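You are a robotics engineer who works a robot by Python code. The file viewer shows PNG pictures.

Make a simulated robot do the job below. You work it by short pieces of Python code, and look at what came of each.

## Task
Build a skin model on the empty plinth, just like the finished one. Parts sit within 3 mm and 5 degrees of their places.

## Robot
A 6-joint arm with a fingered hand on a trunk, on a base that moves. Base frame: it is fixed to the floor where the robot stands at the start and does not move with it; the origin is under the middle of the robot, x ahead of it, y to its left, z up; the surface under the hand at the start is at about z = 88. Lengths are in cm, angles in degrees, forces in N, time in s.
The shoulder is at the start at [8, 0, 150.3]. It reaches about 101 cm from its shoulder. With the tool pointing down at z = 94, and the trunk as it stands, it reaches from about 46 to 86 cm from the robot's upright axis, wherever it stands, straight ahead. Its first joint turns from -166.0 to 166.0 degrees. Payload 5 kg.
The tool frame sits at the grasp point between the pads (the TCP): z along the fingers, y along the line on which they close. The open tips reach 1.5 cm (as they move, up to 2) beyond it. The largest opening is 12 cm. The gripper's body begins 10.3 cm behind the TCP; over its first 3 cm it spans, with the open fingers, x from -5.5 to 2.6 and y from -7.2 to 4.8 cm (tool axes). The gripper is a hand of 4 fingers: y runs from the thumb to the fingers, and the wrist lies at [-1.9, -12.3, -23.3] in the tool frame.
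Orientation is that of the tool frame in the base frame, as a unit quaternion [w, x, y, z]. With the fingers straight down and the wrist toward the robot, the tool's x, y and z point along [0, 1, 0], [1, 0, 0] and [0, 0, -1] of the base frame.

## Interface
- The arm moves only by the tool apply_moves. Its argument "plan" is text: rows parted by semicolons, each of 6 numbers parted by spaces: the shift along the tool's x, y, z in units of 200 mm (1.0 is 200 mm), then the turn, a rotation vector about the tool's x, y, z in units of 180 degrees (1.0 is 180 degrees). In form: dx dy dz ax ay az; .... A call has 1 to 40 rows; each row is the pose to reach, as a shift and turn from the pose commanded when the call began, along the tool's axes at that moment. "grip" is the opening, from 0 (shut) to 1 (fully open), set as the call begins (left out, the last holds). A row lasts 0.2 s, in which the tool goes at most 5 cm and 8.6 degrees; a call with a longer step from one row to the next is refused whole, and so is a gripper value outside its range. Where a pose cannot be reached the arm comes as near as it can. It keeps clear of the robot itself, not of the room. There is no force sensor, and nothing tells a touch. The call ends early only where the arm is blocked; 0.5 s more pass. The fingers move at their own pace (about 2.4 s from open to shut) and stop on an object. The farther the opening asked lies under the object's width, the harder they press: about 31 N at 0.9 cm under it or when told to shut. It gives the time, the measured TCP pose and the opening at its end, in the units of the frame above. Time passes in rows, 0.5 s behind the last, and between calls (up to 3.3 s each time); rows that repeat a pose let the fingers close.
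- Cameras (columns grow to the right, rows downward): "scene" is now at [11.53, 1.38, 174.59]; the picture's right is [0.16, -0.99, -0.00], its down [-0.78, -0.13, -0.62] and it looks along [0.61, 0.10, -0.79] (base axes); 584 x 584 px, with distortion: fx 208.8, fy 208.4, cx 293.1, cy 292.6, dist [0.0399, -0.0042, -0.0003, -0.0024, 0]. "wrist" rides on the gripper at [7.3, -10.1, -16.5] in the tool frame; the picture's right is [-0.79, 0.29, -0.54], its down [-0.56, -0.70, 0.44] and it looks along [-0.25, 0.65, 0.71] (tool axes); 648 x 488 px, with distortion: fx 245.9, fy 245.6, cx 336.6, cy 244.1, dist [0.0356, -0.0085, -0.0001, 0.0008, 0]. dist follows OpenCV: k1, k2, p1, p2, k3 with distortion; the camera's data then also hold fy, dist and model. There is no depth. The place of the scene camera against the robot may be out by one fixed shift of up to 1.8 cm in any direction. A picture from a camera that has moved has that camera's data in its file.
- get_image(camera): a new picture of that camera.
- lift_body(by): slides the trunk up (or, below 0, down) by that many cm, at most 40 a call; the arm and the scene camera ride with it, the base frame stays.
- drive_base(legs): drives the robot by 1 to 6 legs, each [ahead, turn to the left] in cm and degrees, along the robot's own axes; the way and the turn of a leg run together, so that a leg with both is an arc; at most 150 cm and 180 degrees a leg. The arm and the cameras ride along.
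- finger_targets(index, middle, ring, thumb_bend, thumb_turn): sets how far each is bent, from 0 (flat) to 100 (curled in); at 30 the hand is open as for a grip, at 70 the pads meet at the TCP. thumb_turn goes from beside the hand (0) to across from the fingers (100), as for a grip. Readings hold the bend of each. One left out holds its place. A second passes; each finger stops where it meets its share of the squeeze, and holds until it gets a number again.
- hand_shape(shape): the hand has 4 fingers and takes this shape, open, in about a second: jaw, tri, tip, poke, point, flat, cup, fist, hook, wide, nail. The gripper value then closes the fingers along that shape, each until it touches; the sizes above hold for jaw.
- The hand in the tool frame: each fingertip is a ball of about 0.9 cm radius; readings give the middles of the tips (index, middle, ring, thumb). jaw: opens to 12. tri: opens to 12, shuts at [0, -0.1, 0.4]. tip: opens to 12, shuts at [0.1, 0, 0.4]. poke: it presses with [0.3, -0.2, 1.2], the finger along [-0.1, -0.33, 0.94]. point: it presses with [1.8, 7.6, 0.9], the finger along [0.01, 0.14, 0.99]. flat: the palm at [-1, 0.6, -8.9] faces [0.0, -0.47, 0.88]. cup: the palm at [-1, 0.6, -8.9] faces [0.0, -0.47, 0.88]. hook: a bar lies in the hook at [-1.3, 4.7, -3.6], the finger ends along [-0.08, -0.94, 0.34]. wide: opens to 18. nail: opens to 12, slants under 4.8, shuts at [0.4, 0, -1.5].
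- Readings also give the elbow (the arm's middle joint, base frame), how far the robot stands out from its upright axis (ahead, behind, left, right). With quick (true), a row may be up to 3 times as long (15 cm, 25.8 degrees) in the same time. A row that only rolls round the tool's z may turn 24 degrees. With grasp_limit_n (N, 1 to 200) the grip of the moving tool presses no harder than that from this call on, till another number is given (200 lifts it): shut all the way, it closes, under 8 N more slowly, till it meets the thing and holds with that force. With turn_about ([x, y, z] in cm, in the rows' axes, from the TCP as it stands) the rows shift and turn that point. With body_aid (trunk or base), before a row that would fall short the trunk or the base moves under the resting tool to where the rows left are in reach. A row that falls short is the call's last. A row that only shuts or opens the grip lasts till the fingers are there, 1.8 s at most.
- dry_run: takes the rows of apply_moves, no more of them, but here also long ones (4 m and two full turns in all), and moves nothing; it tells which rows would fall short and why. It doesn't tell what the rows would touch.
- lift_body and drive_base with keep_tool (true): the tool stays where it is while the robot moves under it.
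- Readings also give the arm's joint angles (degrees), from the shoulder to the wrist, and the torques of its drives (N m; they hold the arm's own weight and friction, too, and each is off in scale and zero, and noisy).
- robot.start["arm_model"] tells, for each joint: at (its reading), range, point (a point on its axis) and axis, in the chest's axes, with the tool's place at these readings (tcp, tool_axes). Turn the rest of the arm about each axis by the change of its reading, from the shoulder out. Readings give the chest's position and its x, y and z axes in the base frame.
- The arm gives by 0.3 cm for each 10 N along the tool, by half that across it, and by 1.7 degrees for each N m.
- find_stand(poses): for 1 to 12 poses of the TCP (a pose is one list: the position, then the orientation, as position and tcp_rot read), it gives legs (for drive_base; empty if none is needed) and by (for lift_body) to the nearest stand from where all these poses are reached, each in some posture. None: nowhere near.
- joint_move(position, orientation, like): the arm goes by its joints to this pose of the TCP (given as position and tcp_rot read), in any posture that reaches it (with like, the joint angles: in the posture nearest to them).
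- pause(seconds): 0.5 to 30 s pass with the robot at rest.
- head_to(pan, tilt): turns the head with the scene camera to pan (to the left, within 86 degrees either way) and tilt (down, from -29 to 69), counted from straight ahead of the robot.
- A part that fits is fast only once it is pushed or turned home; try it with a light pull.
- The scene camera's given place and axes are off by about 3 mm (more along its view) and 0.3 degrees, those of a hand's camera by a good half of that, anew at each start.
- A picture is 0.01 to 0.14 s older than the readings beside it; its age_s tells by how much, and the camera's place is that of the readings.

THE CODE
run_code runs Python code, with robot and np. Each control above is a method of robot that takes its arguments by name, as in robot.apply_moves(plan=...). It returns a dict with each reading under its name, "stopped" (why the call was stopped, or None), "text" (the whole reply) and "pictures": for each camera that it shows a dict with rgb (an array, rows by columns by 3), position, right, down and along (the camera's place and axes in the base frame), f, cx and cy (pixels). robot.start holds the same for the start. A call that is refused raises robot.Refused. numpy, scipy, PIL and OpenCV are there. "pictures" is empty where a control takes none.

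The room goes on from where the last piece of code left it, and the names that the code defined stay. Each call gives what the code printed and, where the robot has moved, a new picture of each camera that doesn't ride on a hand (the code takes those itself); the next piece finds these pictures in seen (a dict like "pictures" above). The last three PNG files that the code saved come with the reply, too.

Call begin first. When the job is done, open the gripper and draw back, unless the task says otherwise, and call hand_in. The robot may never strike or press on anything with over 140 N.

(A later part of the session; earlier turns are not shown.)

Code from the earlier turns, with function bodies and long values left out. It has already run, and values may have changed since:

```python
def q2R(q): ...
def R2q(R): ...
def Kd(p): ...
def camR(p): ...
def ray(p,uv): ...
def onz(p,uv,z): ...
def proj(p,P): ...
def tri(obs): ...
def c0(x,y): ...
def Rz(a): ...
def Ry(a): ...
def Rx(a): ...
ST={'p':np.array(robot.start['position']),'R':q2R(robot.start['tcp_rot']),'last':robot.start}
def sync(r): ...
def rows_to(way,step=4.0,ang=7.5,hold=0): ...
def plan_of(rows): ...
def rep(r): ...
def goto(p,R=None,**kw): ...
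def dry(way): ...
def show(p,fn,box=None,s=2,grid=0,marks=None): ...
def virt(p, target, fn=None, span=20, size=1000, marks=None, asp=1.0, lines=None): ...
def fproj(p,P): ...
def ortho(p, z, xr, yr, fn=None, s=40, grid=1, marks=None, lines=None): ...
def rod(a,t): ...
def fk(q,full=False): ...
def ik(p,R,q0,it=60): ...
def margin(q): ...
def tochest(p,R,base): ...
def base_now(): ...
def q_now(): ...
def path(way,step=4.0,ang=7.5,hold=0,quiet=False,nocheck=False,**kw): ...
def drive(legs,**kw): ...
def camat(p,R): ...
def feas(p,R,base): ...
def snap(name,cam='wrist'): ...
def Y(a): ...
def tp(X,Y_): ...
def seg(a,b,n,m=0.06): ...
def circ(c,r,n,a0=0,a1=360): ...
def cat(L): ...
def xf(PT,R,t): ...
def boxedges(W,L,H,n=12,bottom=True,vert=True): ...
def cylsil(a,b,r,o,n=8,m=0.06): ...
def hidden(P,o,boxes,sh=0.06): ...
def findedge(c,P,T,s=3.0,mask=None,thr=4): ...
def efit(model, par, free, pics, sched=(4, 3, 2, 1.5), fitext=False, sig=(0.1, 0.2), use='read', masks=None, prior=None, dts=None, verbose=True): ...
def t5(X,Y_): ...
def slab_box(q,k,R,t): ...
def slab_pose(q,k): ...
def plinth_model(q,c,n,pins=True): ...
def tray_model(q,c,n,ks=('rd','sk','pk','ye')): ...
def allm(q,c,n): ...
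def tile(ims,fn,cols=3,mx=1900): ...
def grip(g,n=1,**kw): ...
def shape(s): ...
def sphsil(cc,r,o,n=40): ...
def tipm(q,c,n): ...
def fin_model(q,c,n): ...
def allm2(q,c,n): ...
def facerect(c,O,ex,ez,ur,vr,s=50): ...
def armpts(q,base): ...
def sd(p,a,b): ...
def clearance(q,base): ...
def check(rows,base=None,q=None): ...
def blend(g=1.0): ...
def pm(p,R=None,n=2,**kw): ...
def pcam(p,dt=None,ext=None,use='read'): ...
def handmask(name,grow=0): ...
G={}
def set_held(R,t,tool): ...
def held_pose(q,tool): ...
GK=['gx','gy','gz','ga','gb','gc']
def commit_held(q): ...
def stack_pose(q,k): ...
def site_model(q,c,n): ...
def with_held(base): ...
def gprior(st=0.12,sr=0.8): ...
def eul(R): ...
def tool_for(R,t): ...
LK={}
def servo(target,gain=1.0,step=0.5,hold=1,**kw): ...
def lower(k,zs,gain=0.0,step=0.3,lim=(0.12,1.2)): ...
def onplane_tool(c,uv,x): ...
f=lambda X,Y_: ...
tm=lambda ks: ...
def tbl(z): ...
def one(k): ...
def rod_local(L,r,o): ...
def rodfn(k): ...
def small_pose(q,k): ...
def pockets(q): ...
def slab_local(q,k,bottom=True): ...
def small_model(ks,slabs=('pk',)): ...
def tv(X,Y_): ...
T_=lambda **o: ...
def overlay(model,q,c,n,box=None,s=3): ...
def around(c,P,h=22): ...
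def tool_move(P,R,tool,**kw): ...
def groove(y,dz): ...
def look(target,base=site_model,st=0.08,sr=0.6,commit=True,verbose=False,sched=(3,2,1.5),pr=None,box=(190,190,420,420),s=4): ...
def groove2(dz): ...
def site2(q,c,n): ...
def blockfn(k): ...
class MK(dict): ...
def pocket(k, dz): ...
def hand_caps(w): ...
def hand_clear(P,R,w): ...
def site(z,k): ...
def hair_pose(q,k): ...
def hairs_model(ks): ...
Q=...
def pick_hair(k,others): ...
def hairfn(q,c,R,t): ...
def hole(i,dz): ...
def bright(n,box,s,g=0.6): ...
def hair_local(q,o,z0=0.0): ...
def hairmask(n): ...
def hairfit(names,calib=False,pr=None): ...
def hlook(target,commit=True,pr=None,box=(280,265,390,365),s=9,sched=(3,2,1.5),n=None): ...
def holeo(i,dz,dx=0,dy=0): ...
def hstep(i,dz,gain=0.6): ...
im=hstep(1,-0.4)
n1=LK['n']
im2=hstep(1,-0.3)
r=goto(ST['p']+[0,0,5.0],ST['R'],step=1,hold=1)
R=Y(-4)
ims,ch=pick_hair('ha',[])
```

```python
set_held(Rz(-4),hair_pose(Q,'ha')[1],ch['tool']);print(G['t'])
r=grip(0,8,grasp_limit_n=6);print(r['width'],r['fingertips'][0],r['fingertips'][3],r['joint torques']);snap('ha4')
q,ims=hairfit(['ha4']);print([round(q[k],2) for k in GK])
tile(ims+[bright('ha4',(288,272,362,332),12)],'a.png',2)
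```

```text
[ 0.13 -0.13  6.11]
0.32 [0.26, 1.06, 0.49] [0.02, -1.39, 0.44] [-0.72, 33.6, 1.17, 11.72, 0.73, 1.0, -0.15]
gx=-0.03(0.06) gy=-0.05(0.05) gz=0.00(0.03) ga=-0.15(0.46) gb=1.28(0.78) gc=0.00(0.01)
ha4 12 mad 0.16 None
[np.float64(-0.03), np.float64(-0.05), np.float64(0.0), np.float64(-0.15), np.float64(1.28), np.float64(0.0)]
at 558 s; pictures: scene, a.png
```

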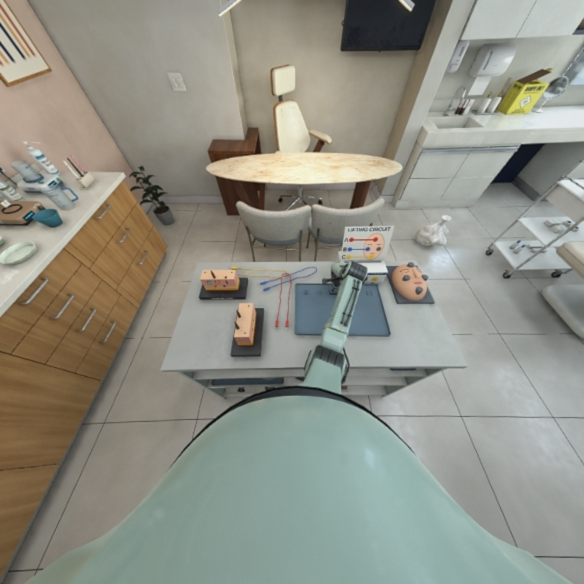

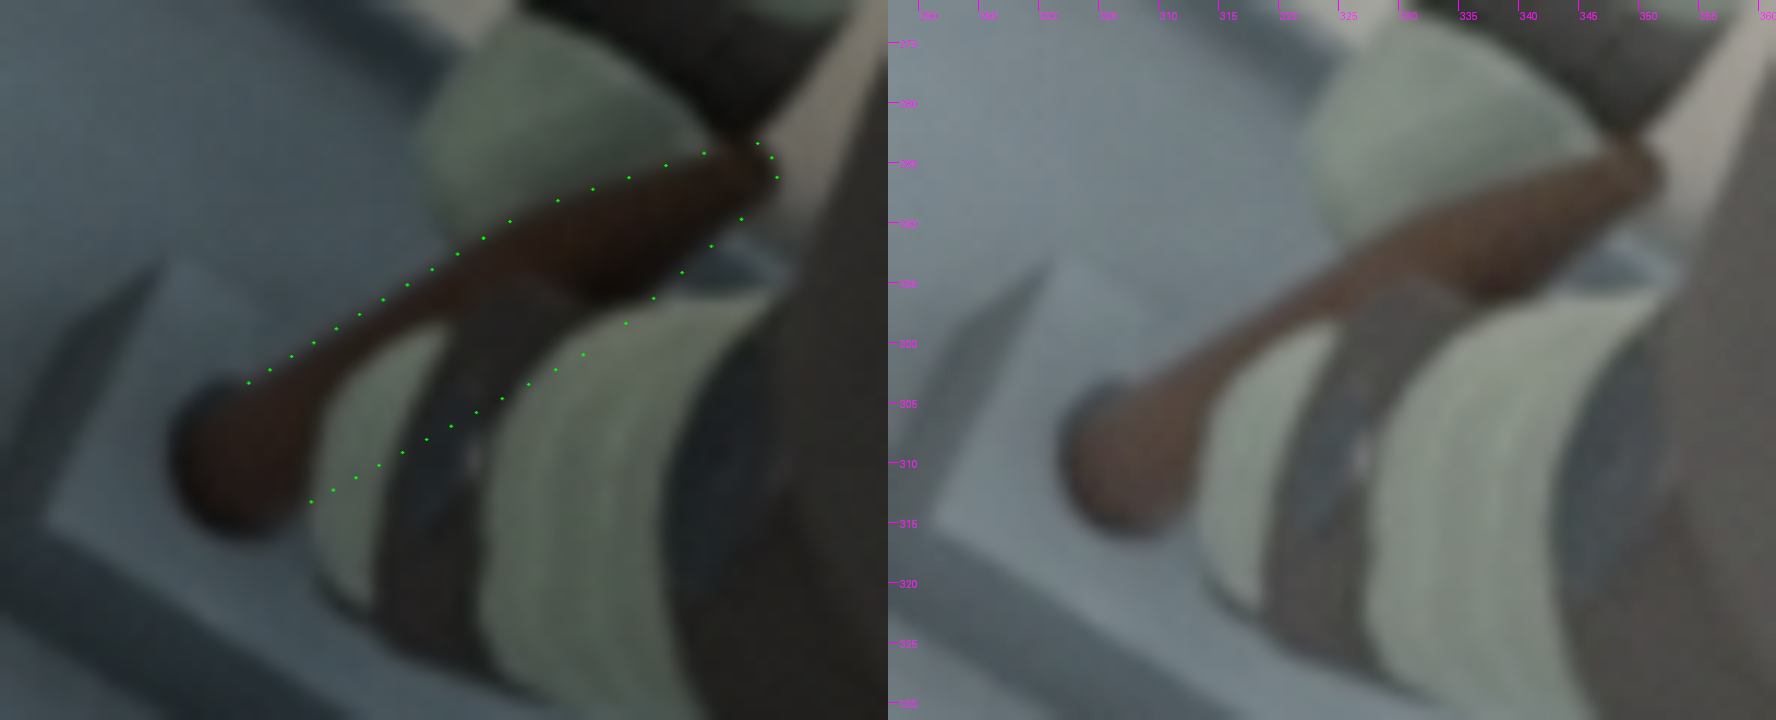

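```python
r=robot.apply_moves(plan='; '.join(['0 0 0 0 0 0']*5));ST['last']=r;print(r['width'],r['fingertips'][0],r['fingertips'][3],r['joint torques']);snap('haa4')
r=goto(ST['p']+[0,0,1.0],ST['R'],step=0.3,hold=1);print(r['width'],r['fingertips'][0],r['fingertips'][3],r['joint torques']);snap('hab4')
tile([bright(n,(288,272,362,332),12) for n in('haa4','hab4')],'a.png',2)
```

```text
0.32 [0.26, 1.06, 0.49] [0.02, -1.39, 0.44] [-0.67, 33.9, 0.0, 12.01, 0.72, 1.02, -0.08]
t 560.0 pos [80.89, 0.36, 95.87] err [ 0.17  0.01 -0.05] rot err [-0.02 -0.4   0.05] w 0.32 stopped None
0.32 [0.26, 1.06, 0.49] [0.02, -1.39, 0.44] [-0.12, 34.67, 0.84, 12.08, 0.7, 0.91, -0.18]
at 560 s; pictures: scene, a.png
```

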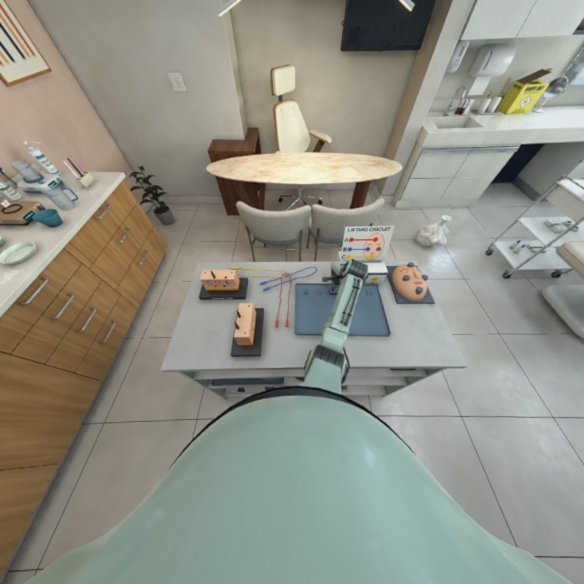

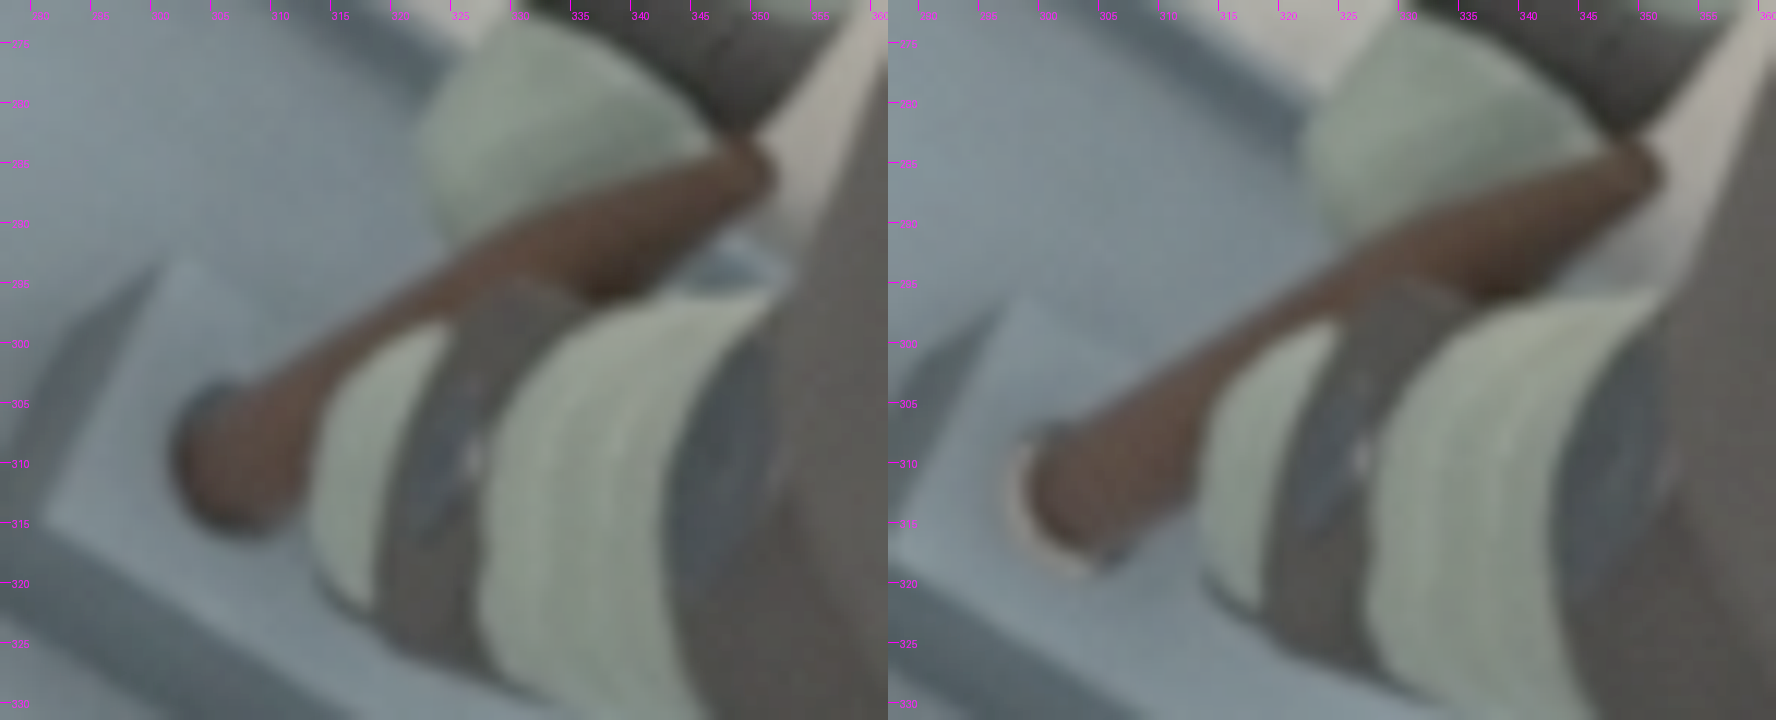

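```python
r=path([(ST['p']+[-0.05,0,1.5],ST['R'],0.3),(ST['p']+[-0.05,0,3.0],ST['R'],0.5)],hold=1);print(r['width'],r['fingertips'][0],r['fingertips'][3],r['joint torques']);snap('ha5')
q,ims=hairfit(['ha5'])
tile(ims+[bright('ha5',(288,272,362,332),12)],'a.png',2)
```

```text
t 562.2 pos [80.61, 0.45, 98.8] err [-0.06  0.1  -0.12] rot err [ 0.06 -0.49  0.05] w 0.38 stopped None
0.38 [0.26, 1.06, 0.49] [0.02, -1.39, 0.44] [-0.64, 34.64, 0.37, 12.16, 0.71, 0.94, -0.18]
gx=0.03(0.02) gy=-0.15(0.02) gz=0.01(0.03) ga=-0.85(0.26) gb=1.17(0.39) gc=0.00(0.01)
ha5 33 mad 0.09 None
at 562 s; pictures: scene, a.png
```

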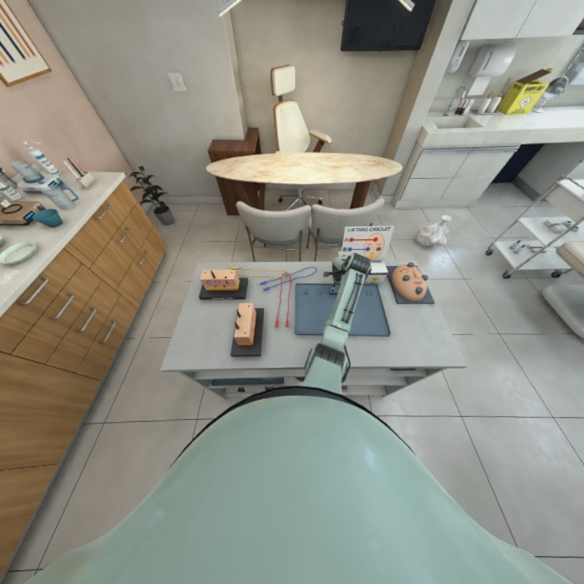

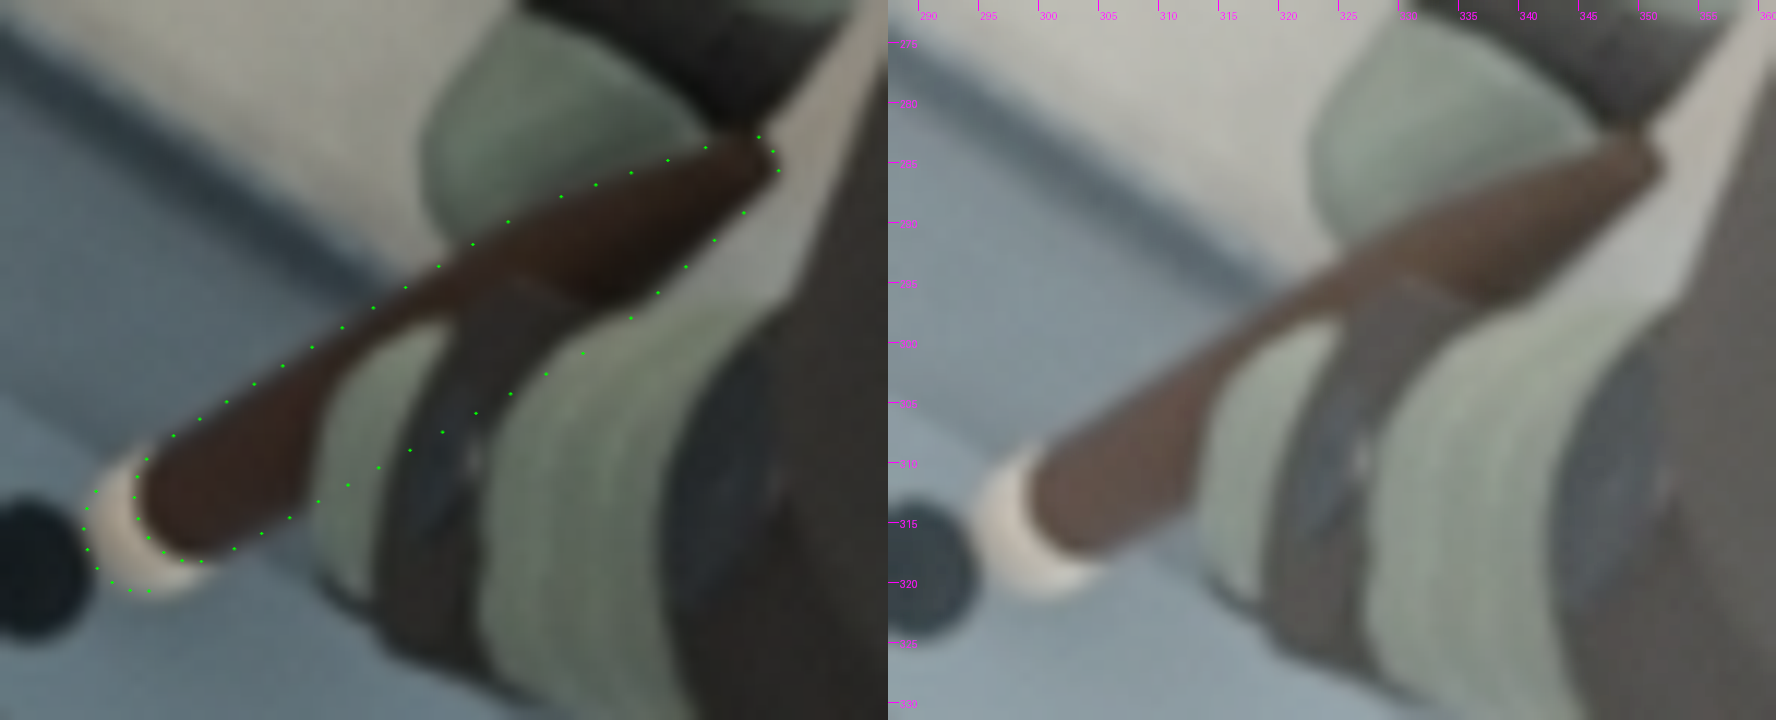

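```python
commit_held(q);print(G['t'],G['k'])
R=ST['R'];P,Rt=tool_for(*hole(2,1.8));print(P)
path([([80.7,0.4,109],R,2),([85,30,112],R,2.5),([P[0],P[1]-3,112],Rt,2.5),([P[0],P[1],111],Rt,1)])
blend();r=pm(P,Rt,step=0.7);print(r['width'],r['fingertips'][0],r['fingertips'][3],r['joint torques'])
im=hlook(hole(2,1.8),box=(250,255,380,355),s=7)
tile([im,bright(LK['n'],(250,255,380,355),7)],'a.png',2)
```

```text
[-0.01 -0.1   6.1 ] hair
[ 85.13  50.01 108.51]
t 568.6 pos [85.17, 50.02, 110.9] err [ 0.04  0.01 -0.1 ] rot err [-0.29  0.02 -0.23] w 0.4 stopped None
t 570.7 pos [84.97, 50.13, 108.46] err [-0.16  0.12 -0.05] rot err [-0.3   0.01  0.26] w 0.4 stopped None
0.4 [0.26, 1.06, 0.49] [0.04, -1.36, 0.27] [-0.34, 36.75, 0.8, 11.59, -0.42, 0.91, -0.14]
s77 off [ 0.06 -0.03  0.06] axis tilt deg [0.13 0.45] | slip [-0.03 -0.03 -0.   -0.27  0.37 -0.  ] | dt [ 0.17 -0.06  0.06]
at 571 s; pictures: scene, a.png
```

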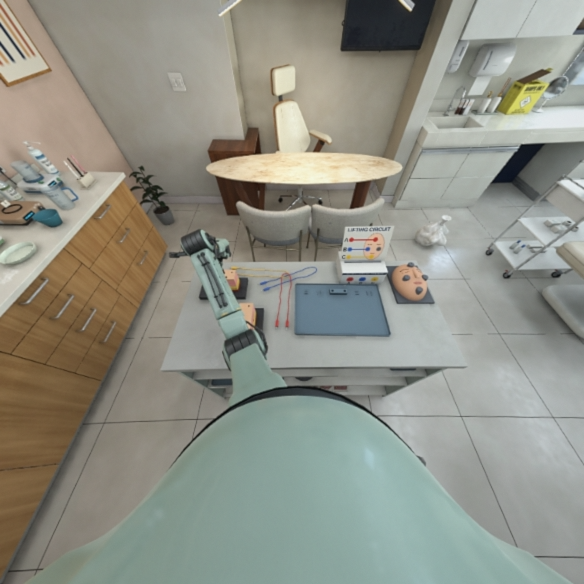

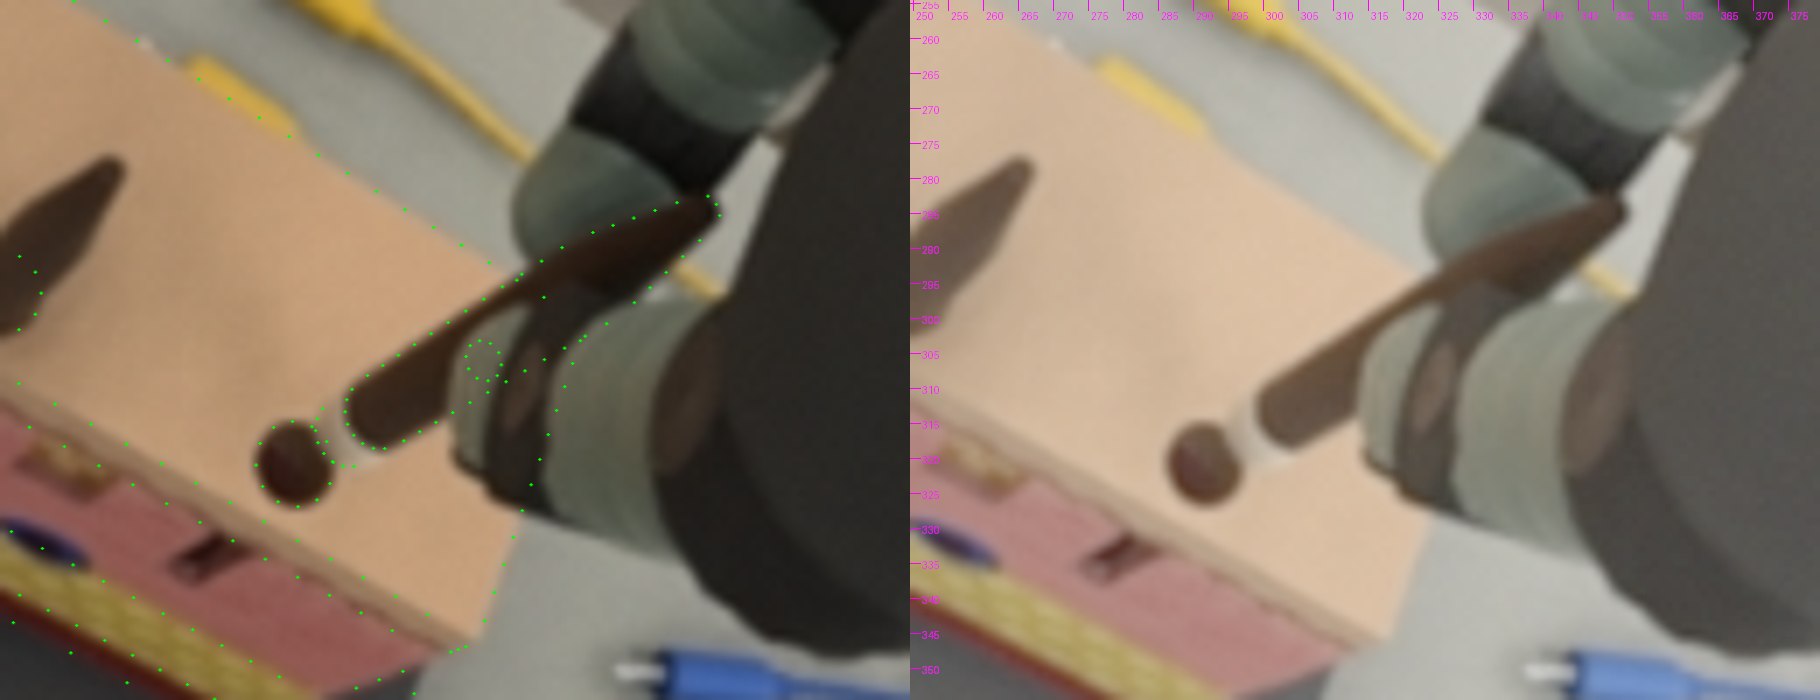

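```python
r=servo(hole(2,0.9),gain=0.6,step=0.3,hold=2);print(r['joint torques'])
im=hlook(hole(2,0.9),box=(285,275,360,340),s=12);n1=LK['n']
r=servo(hole(2,0.35),gain=0.6,step=0.2,hold=2);print(r['joint torques'])
im2=hlook(hole(2,0.35),box=(285,275,360,340),s=12)
tile([im2,bright(LK['n'],(285,275,360,340),12)],'a.png',2)
```

```text
t 572.0 pos [85.09, 50.05, 107.62] err [0.01 0.04 0.07] rot err [-0.    0.01  0.31] w 0.4 stopped None
[-0.65, 36.49, 1.35, 11.34, -0.29, 1.11, -0.15]
s78 off [ 0.05 -0.    0.02] axis tilt deg [0.27 0.02] | slip [-0.01 -0.01 -0.   -0.04  0.12 -0.  ] | dt [ 0.1  -0.07 -0.03]
t 573.1 pos [84.96, 50.04, 106.93] err [-0.07  0.03 -0.05] rot err [0.   0.01 0.01] w 0.4 stopped None
[-1.04, 37.41, 0.52, 11.56, -0.43, 1.08, -0.1]
s79 off [-0.   -0.06 -0.01] axis tilt deg [ 0.17 -0.01] | slip [ 0.01 -0.    0.   -0.02 -0.07  0.  ] | dt [ 0.16 -0.06  0.09]
at 573 s; pictures: scene, a.png
```

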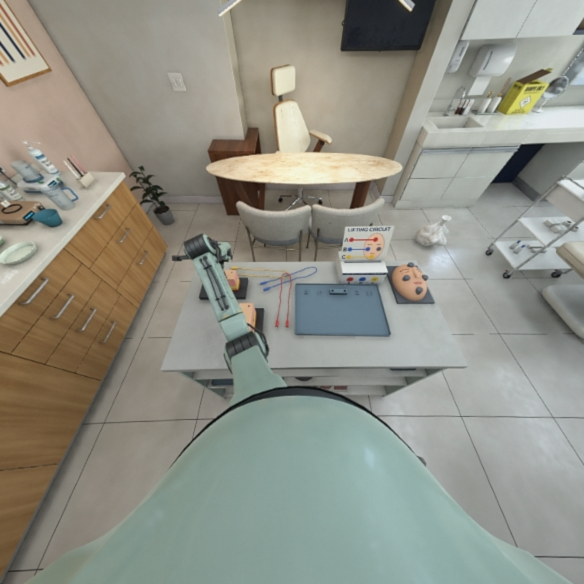

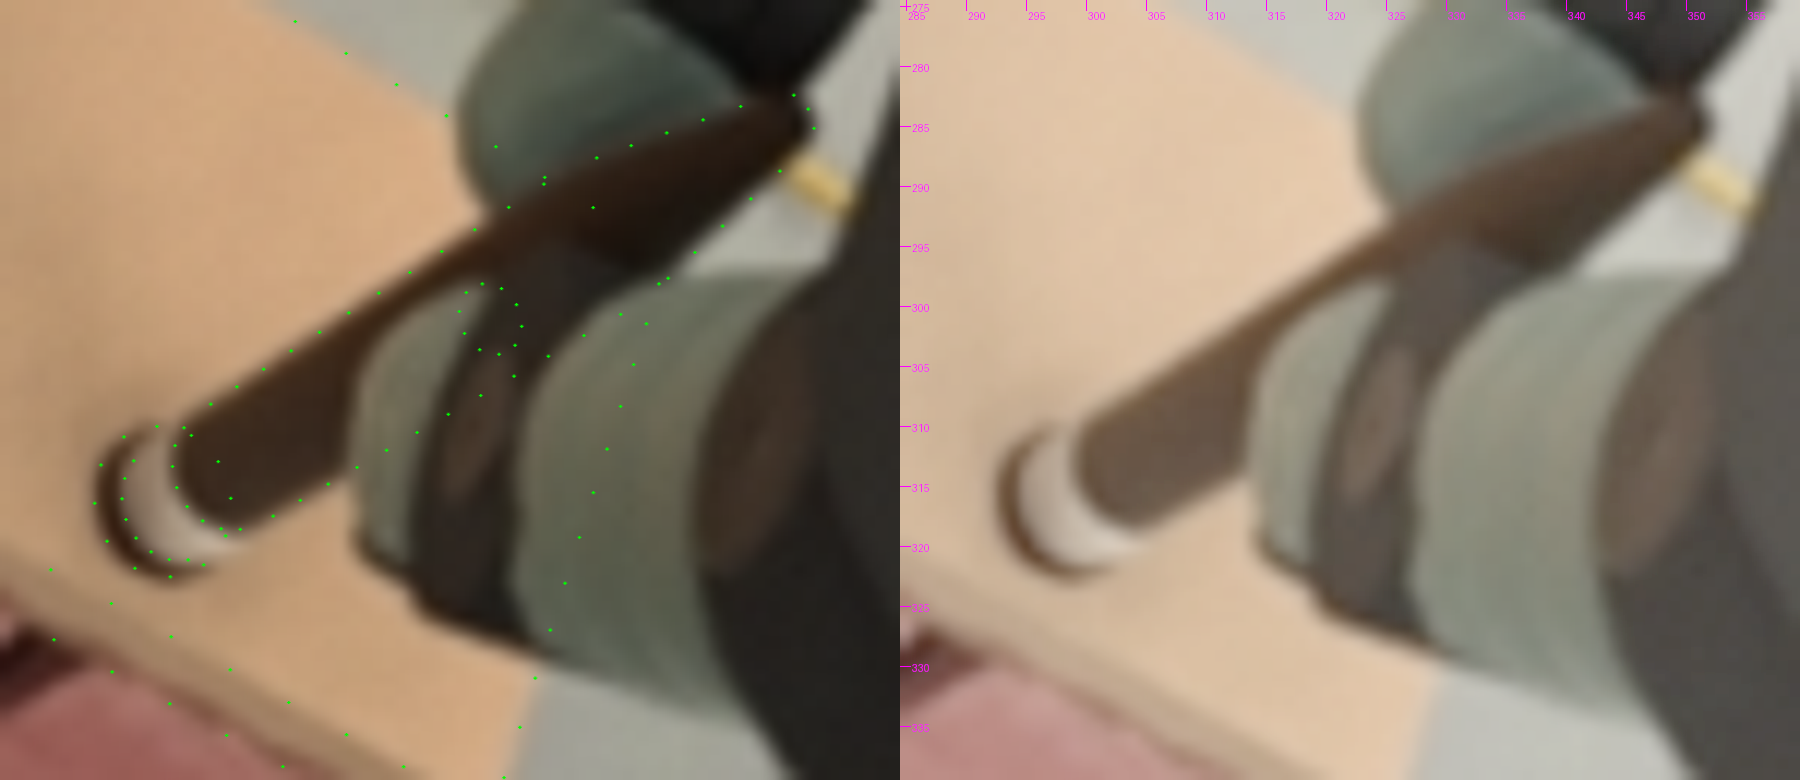

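```python
r=path([(ST['p']+[0.04,0.05,-0.05],ST['R']),(ST['p']+[0.04,0.05,-0.5],ST['R'])],step=0.15,hold=2);print(r['joint torques'],r['fingertips'][0],r['fingertips'][3])
im=hlook(hole(2,0),box=(285,275,360,340),s=12,commit=False)
tile([im,bright(LK['n'],(285,275,360,340),12)],'a.png',2)
```

```text
t 574.4 pos [85.12, 49.93, 106.53] err [ 0.05 -0.13  0.05] rot err [-0.07  0.26  0.01] w 0.4 stopped None
[-1.03, 36.84, 0.59, 11.12, -0.31, 1.18, -0.19] [0.26, 1.06, 0.49] [0.04, -1.36, 0.27]
s80 off [ 0.13 -0.05 -0.1 ] axis tilt deg [0.21 0.03] | slip [ 0.   -0.    0.   -0.01 -0.03  0.  ] | dt [ 0.1  -0.02  0.03]
at 574 s; pictures: scene, a.png
```

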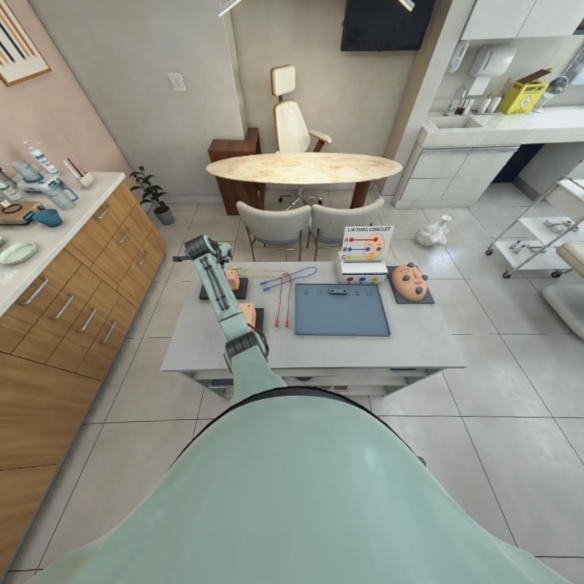

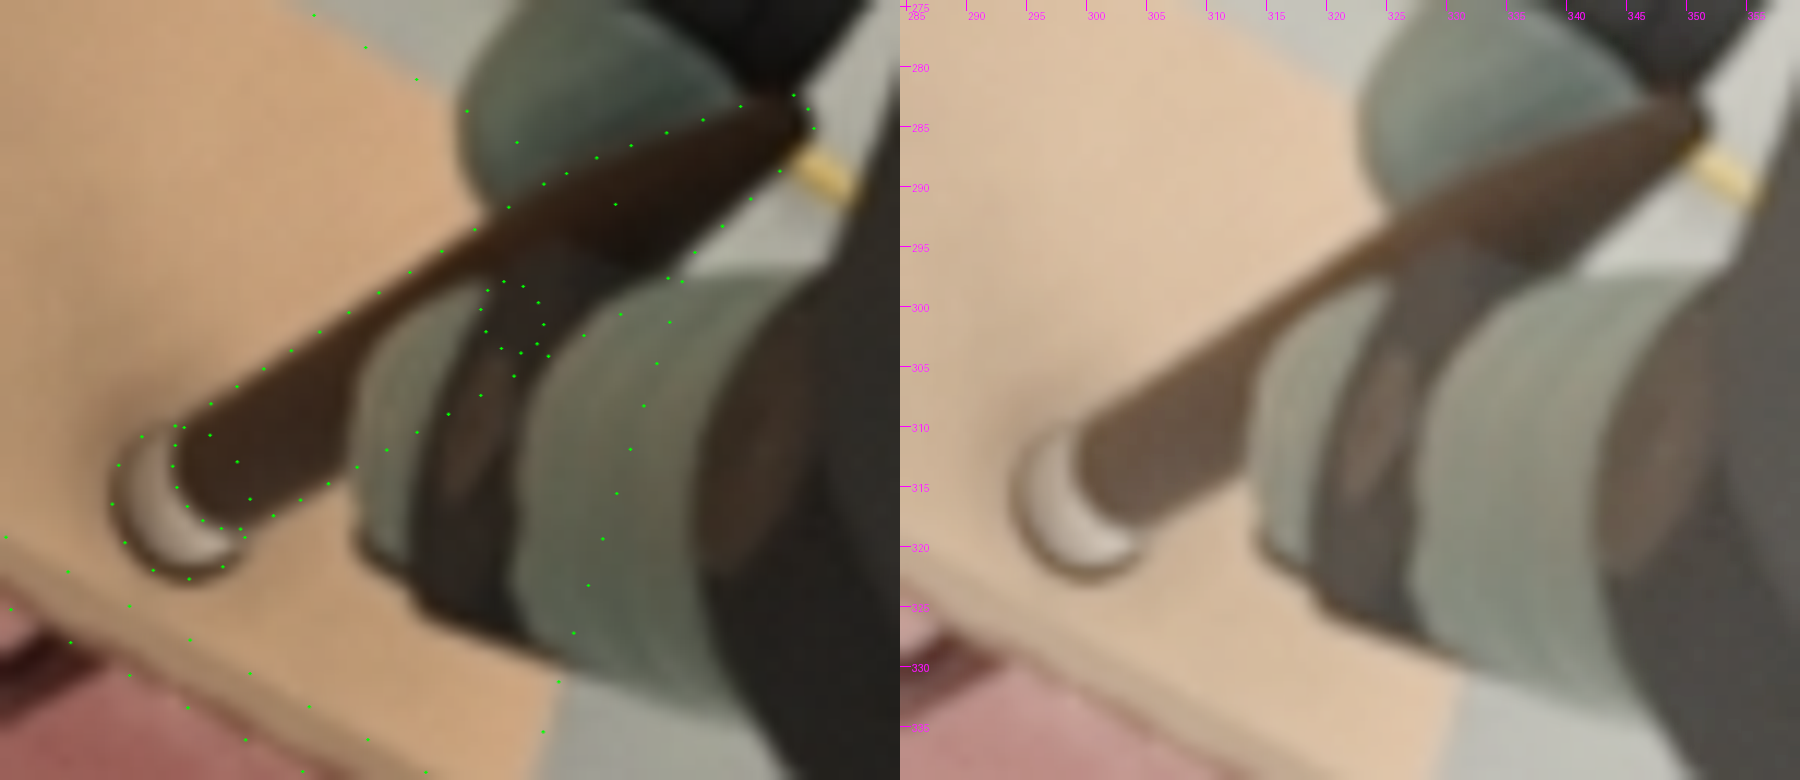

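```python
im=hstep(2,-0.5);n1=LK['n']
im2=hstep(2,-0.6)
tile([im,bright(n1,(285,275,360,340),12),im2,bright(LK['n'],(285,275,360,340),12)],'a.png',2)
```

```text
t 575.5 pos [84.97, 50.0, 106.05] err [-0.02 -0.09  0.07] rot err [-0.07  0.1  -0.15] w 0.4 stopped None
[-0.19, 36.01, 0.44, 12.15, -0.3, 0.92, -0.04] [0.26, 1.06, 0.49] [0.04, -1.36, 0.27]
s81 off [ 0.02 -0.01 -0.66] axis tilt deg [-0.38  0.31] | slip [ 0.08 -0.03  0.   -0.29 -0.62 -0.  ] | dt [ 0.08  0.05 -0.01]
t 576.8 pos [84.97, 50.0, 105.2] err [-0.01 -0.1  -0.18] rot err [-0.07  0.1  -0.15] w 0.4 stopped None
[-1.01, 36.14, 0.86, 11.15, -0.38, 1.0, -0.17] [0.26, 1.06, 0.49] [0.04, -1.36, 0.27]
s82 off [-0.04  0.05 -1.31] axis tilt deg [0.22 0.18] | slip [-0.01 -0.   -0.   -0.15 -0.06 -0.  ] | dt [0.12 0.03 0.14]
at 577 s; pictures: scene, a.png
```

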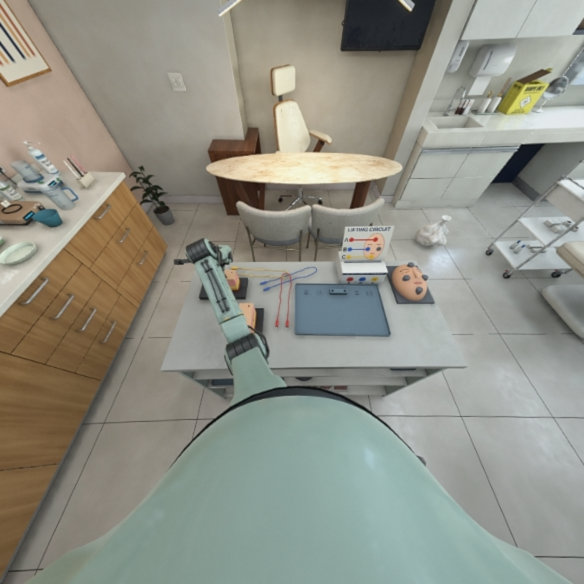

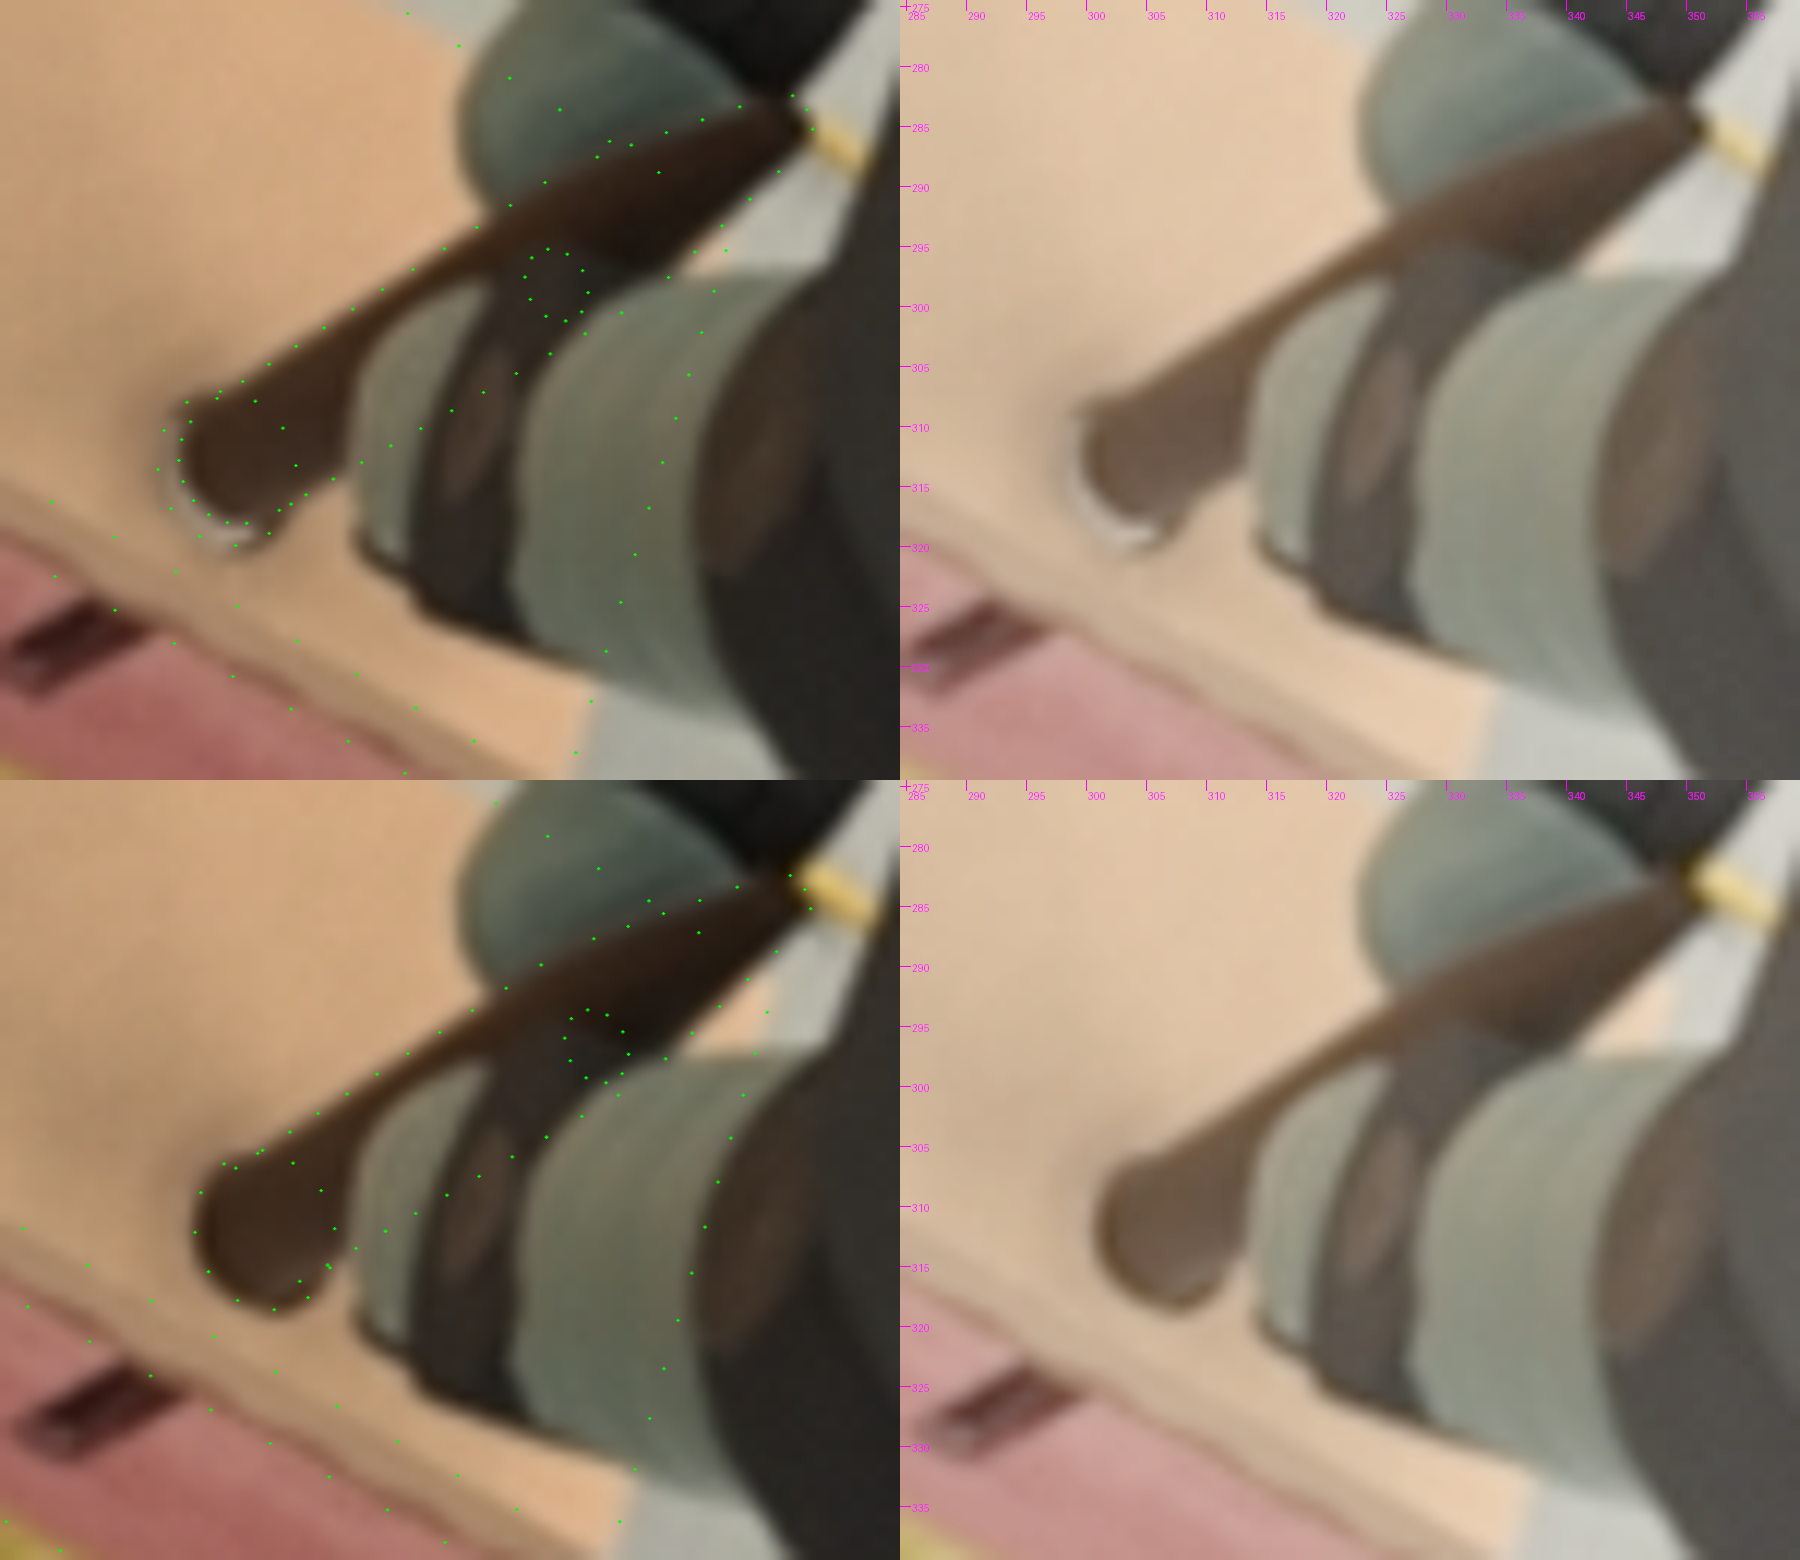

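```python
im=hstep(2,-0.7);n1=LK['n']
if ST['last']['joint torques'][1]>34: im=hstep(2,-0.7);n1=LK['n']
if ST['last']['joint torques'][1]>34: im2=hstep(2,-0.7)
tile([im,bright(n1,(285,275,360,340),12),im2,bright(LK['n'],(285,275,360,340),12)],'a.png',2)
```

```text
t 578.1 pos [84.97, 50.13, 104.59] err [-0.03  0.06 -0.09] rot err [-0.07  0.1  -0.15] w 0.4 stopped None
[-0.69, 37.83, 0.64, 11.93, -0.23, 1.1, -0.16] [0.26, 1.06, 0.49] [0.04, -1.36, 0.27]
s83 off [-0.07  0.08 -1.98] axis tilt deg [0.11 0.5 ] | slip [-0.02 -0.01 -0.   -0.45 -0.11  0.  ] | dt [ 0.13 -0.04  0.11]
t 579.4 pos [84.91, 50.13, 104.03] err [-0.13  0.11  0.05] rot err [ 0.    0.02 -0.15] w 0.4 stopped None
[-0.48, 36.54, 0.42, 11.81, -0.26, 1.16, -0.15] [0.26, 1.06, 0.49] [0.04, -1.36, 0.27]
s84 off [-0.02  0.01 -2.66] axis tilt deg [0.18 0.21] | slip [-0.01 -0.   -0.   -0.16 -0.03 -0.  ] | dt [ 0.15 -0.08  0.03]
t 580.7 pos [85.06, 50.01, 103.15] err [ 0.01 -0.   -0.13] rot err [-0.08  0.1   0.01] w 0.4 stopped None
[-0.74, 36.03, 1.04, 12.51, -0.37, 1.06, -0.24] [0.26, 1.06, 0.49] [0.04, -1.36, 0.27]
s85 off [ 0.06 -0.05 -3.37] axis tilt deg [ 0.16 -0.06] | slip [ 0.01  0.01  0.    0.08 -0.06 -0.  ] | dt [ 0.14 -0.02  0.16]
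at 581 s; pictures: scene, a.png
```

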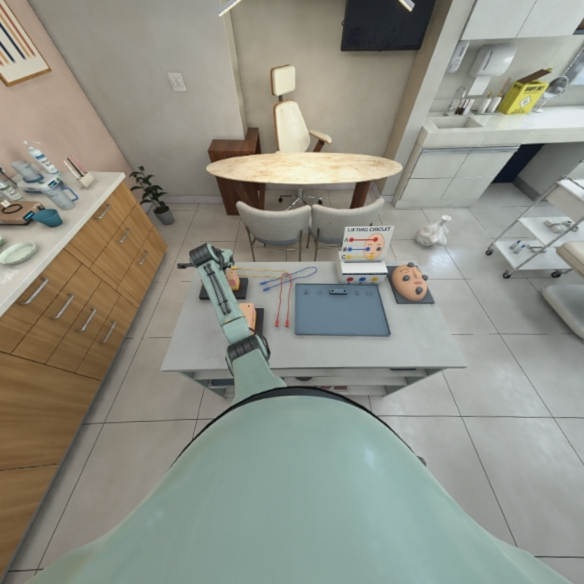

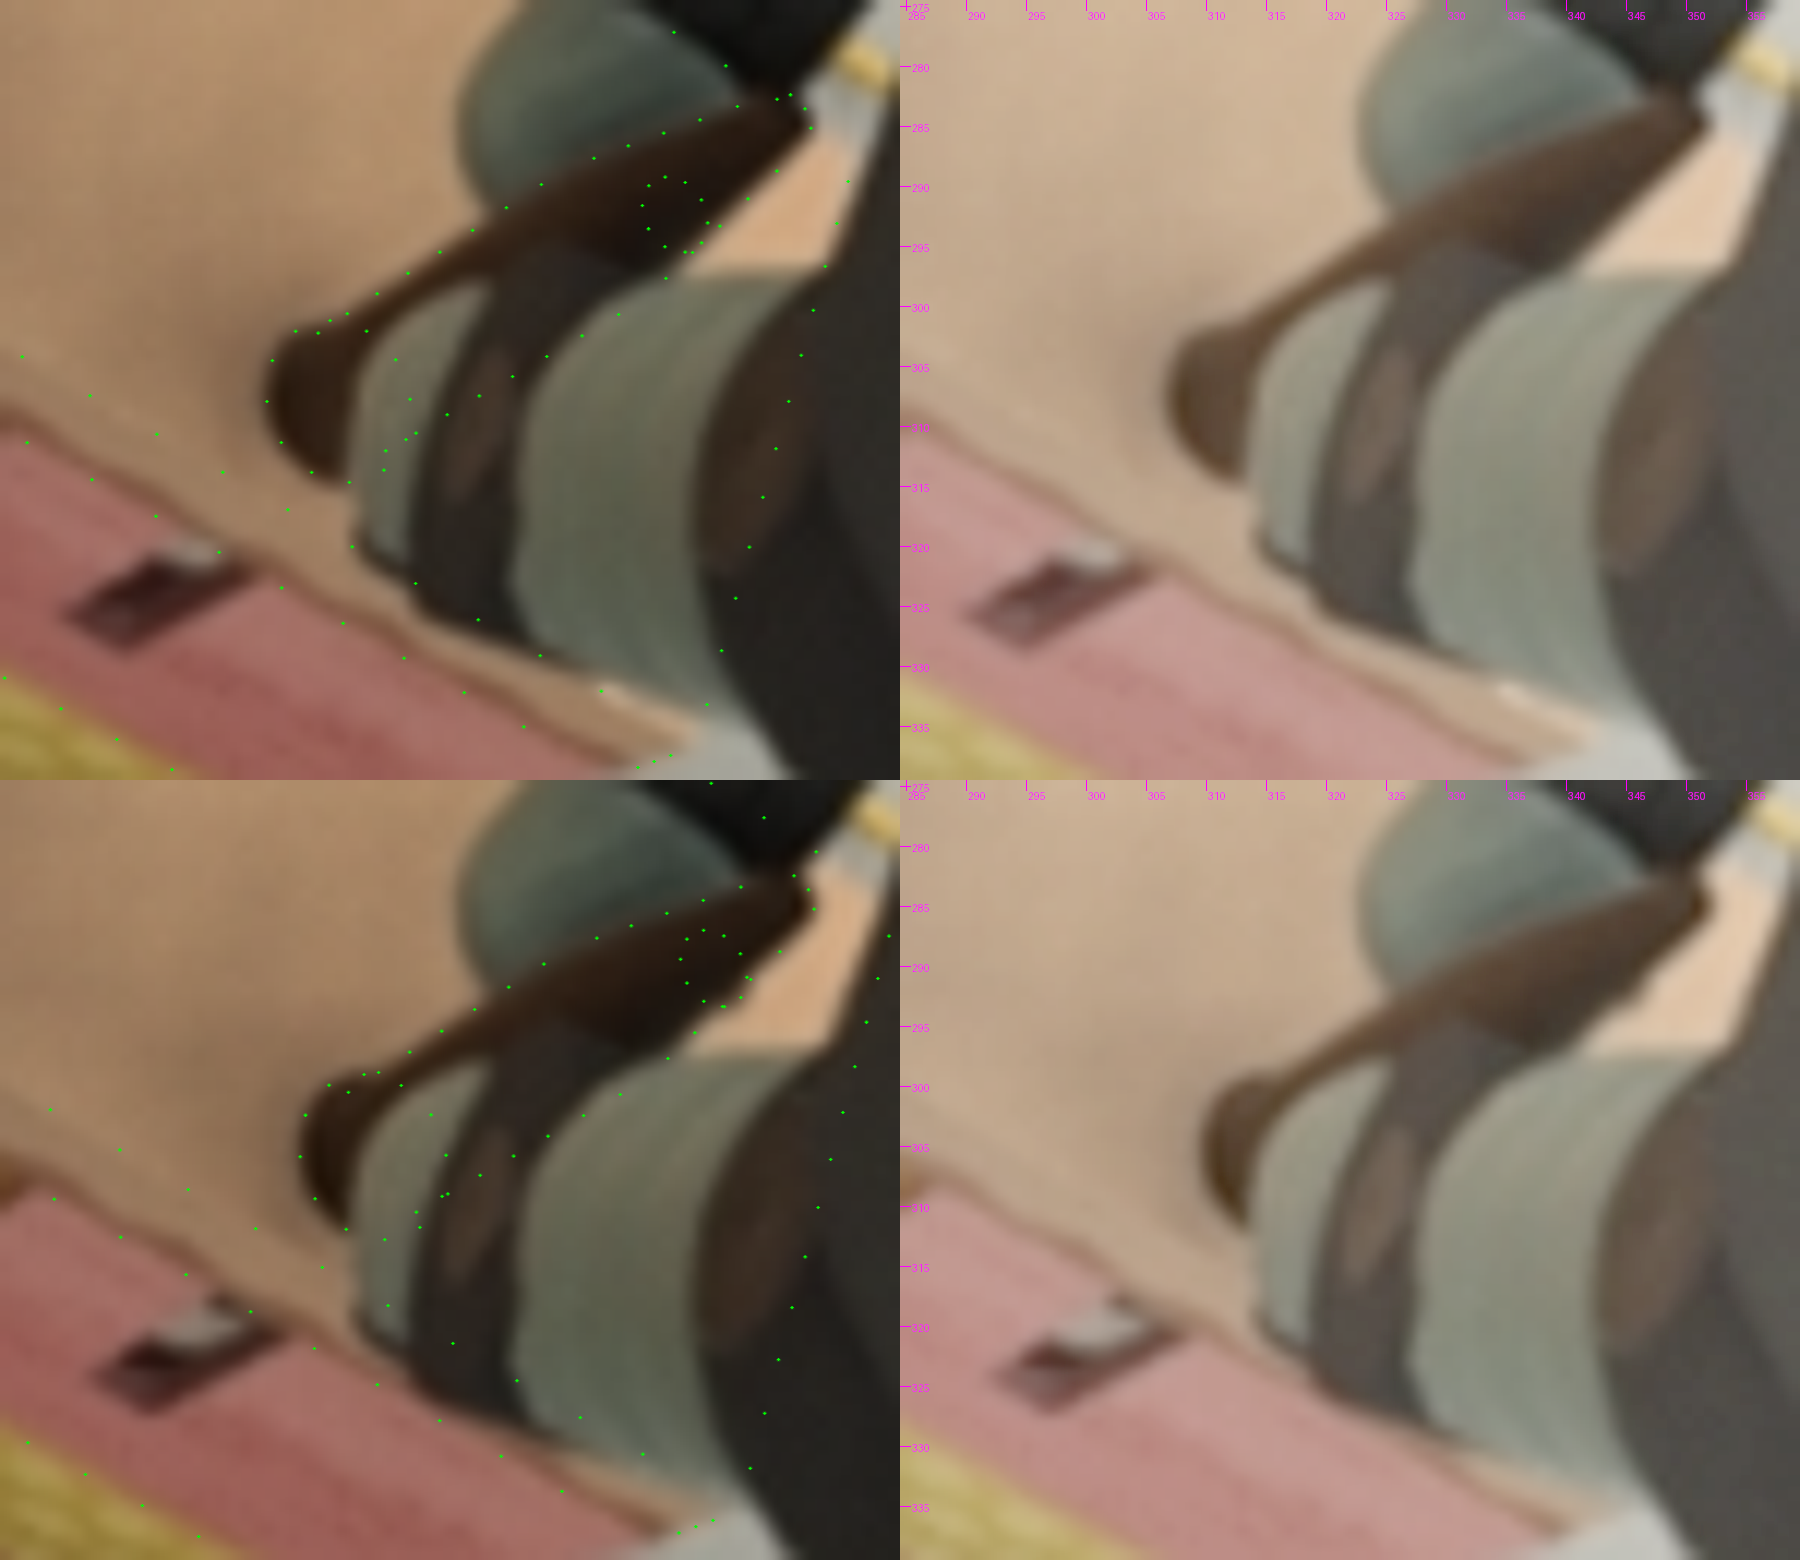

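```python
im=hstep(2,-0.3);n1=LK['n']
im2=hstep(2,-0.25)
tile([im2,bright(LK['n'],(285,275,360,340),12)],'a.png',2)
```

```text
t 581.6 pos [84.95, 49.98, 102.89] err [-0.07 -0.06 -0.09] rot err [ 0.01  0.18 -0.15] w 0.4 stopped None
[-0.55, 37.62, 1.18, 11.29, -0.38, 1.15, -0.17] [0.26, 1.06, 0.49] [0.04, -1.36, 0.27]
s86 off [-0.03 -0.02 -3.74] axis tilt deg [ 0.04 -0.09] | slip [ 0.    0.02 -0.    0.1  -0.17 -0.  ] | dt [ 0.14 -0.02  0.05]
t 582.5 pos [85.13, 50.04, 102.78] err [ 0.1  -0.01  0.05] rot err [0.   0.01 0.01] w 0.4 stopped None
[-0.38, 35.69, 0.39, 11.22, -0.32, 1.03, -0.2] [0.26, 1.06, 0.49] [0.04, -1.36, 0.27]
s87 off [ 0.    0.   -3.89] axis tilt deg [ 0.14 -0.08] | slip [ 0.01  0.02  0.    0.08 -0.07  0.  ] | dt [ 0.03 -0.03  0.  ]
at 583 s; pictures: scene, a.png
```

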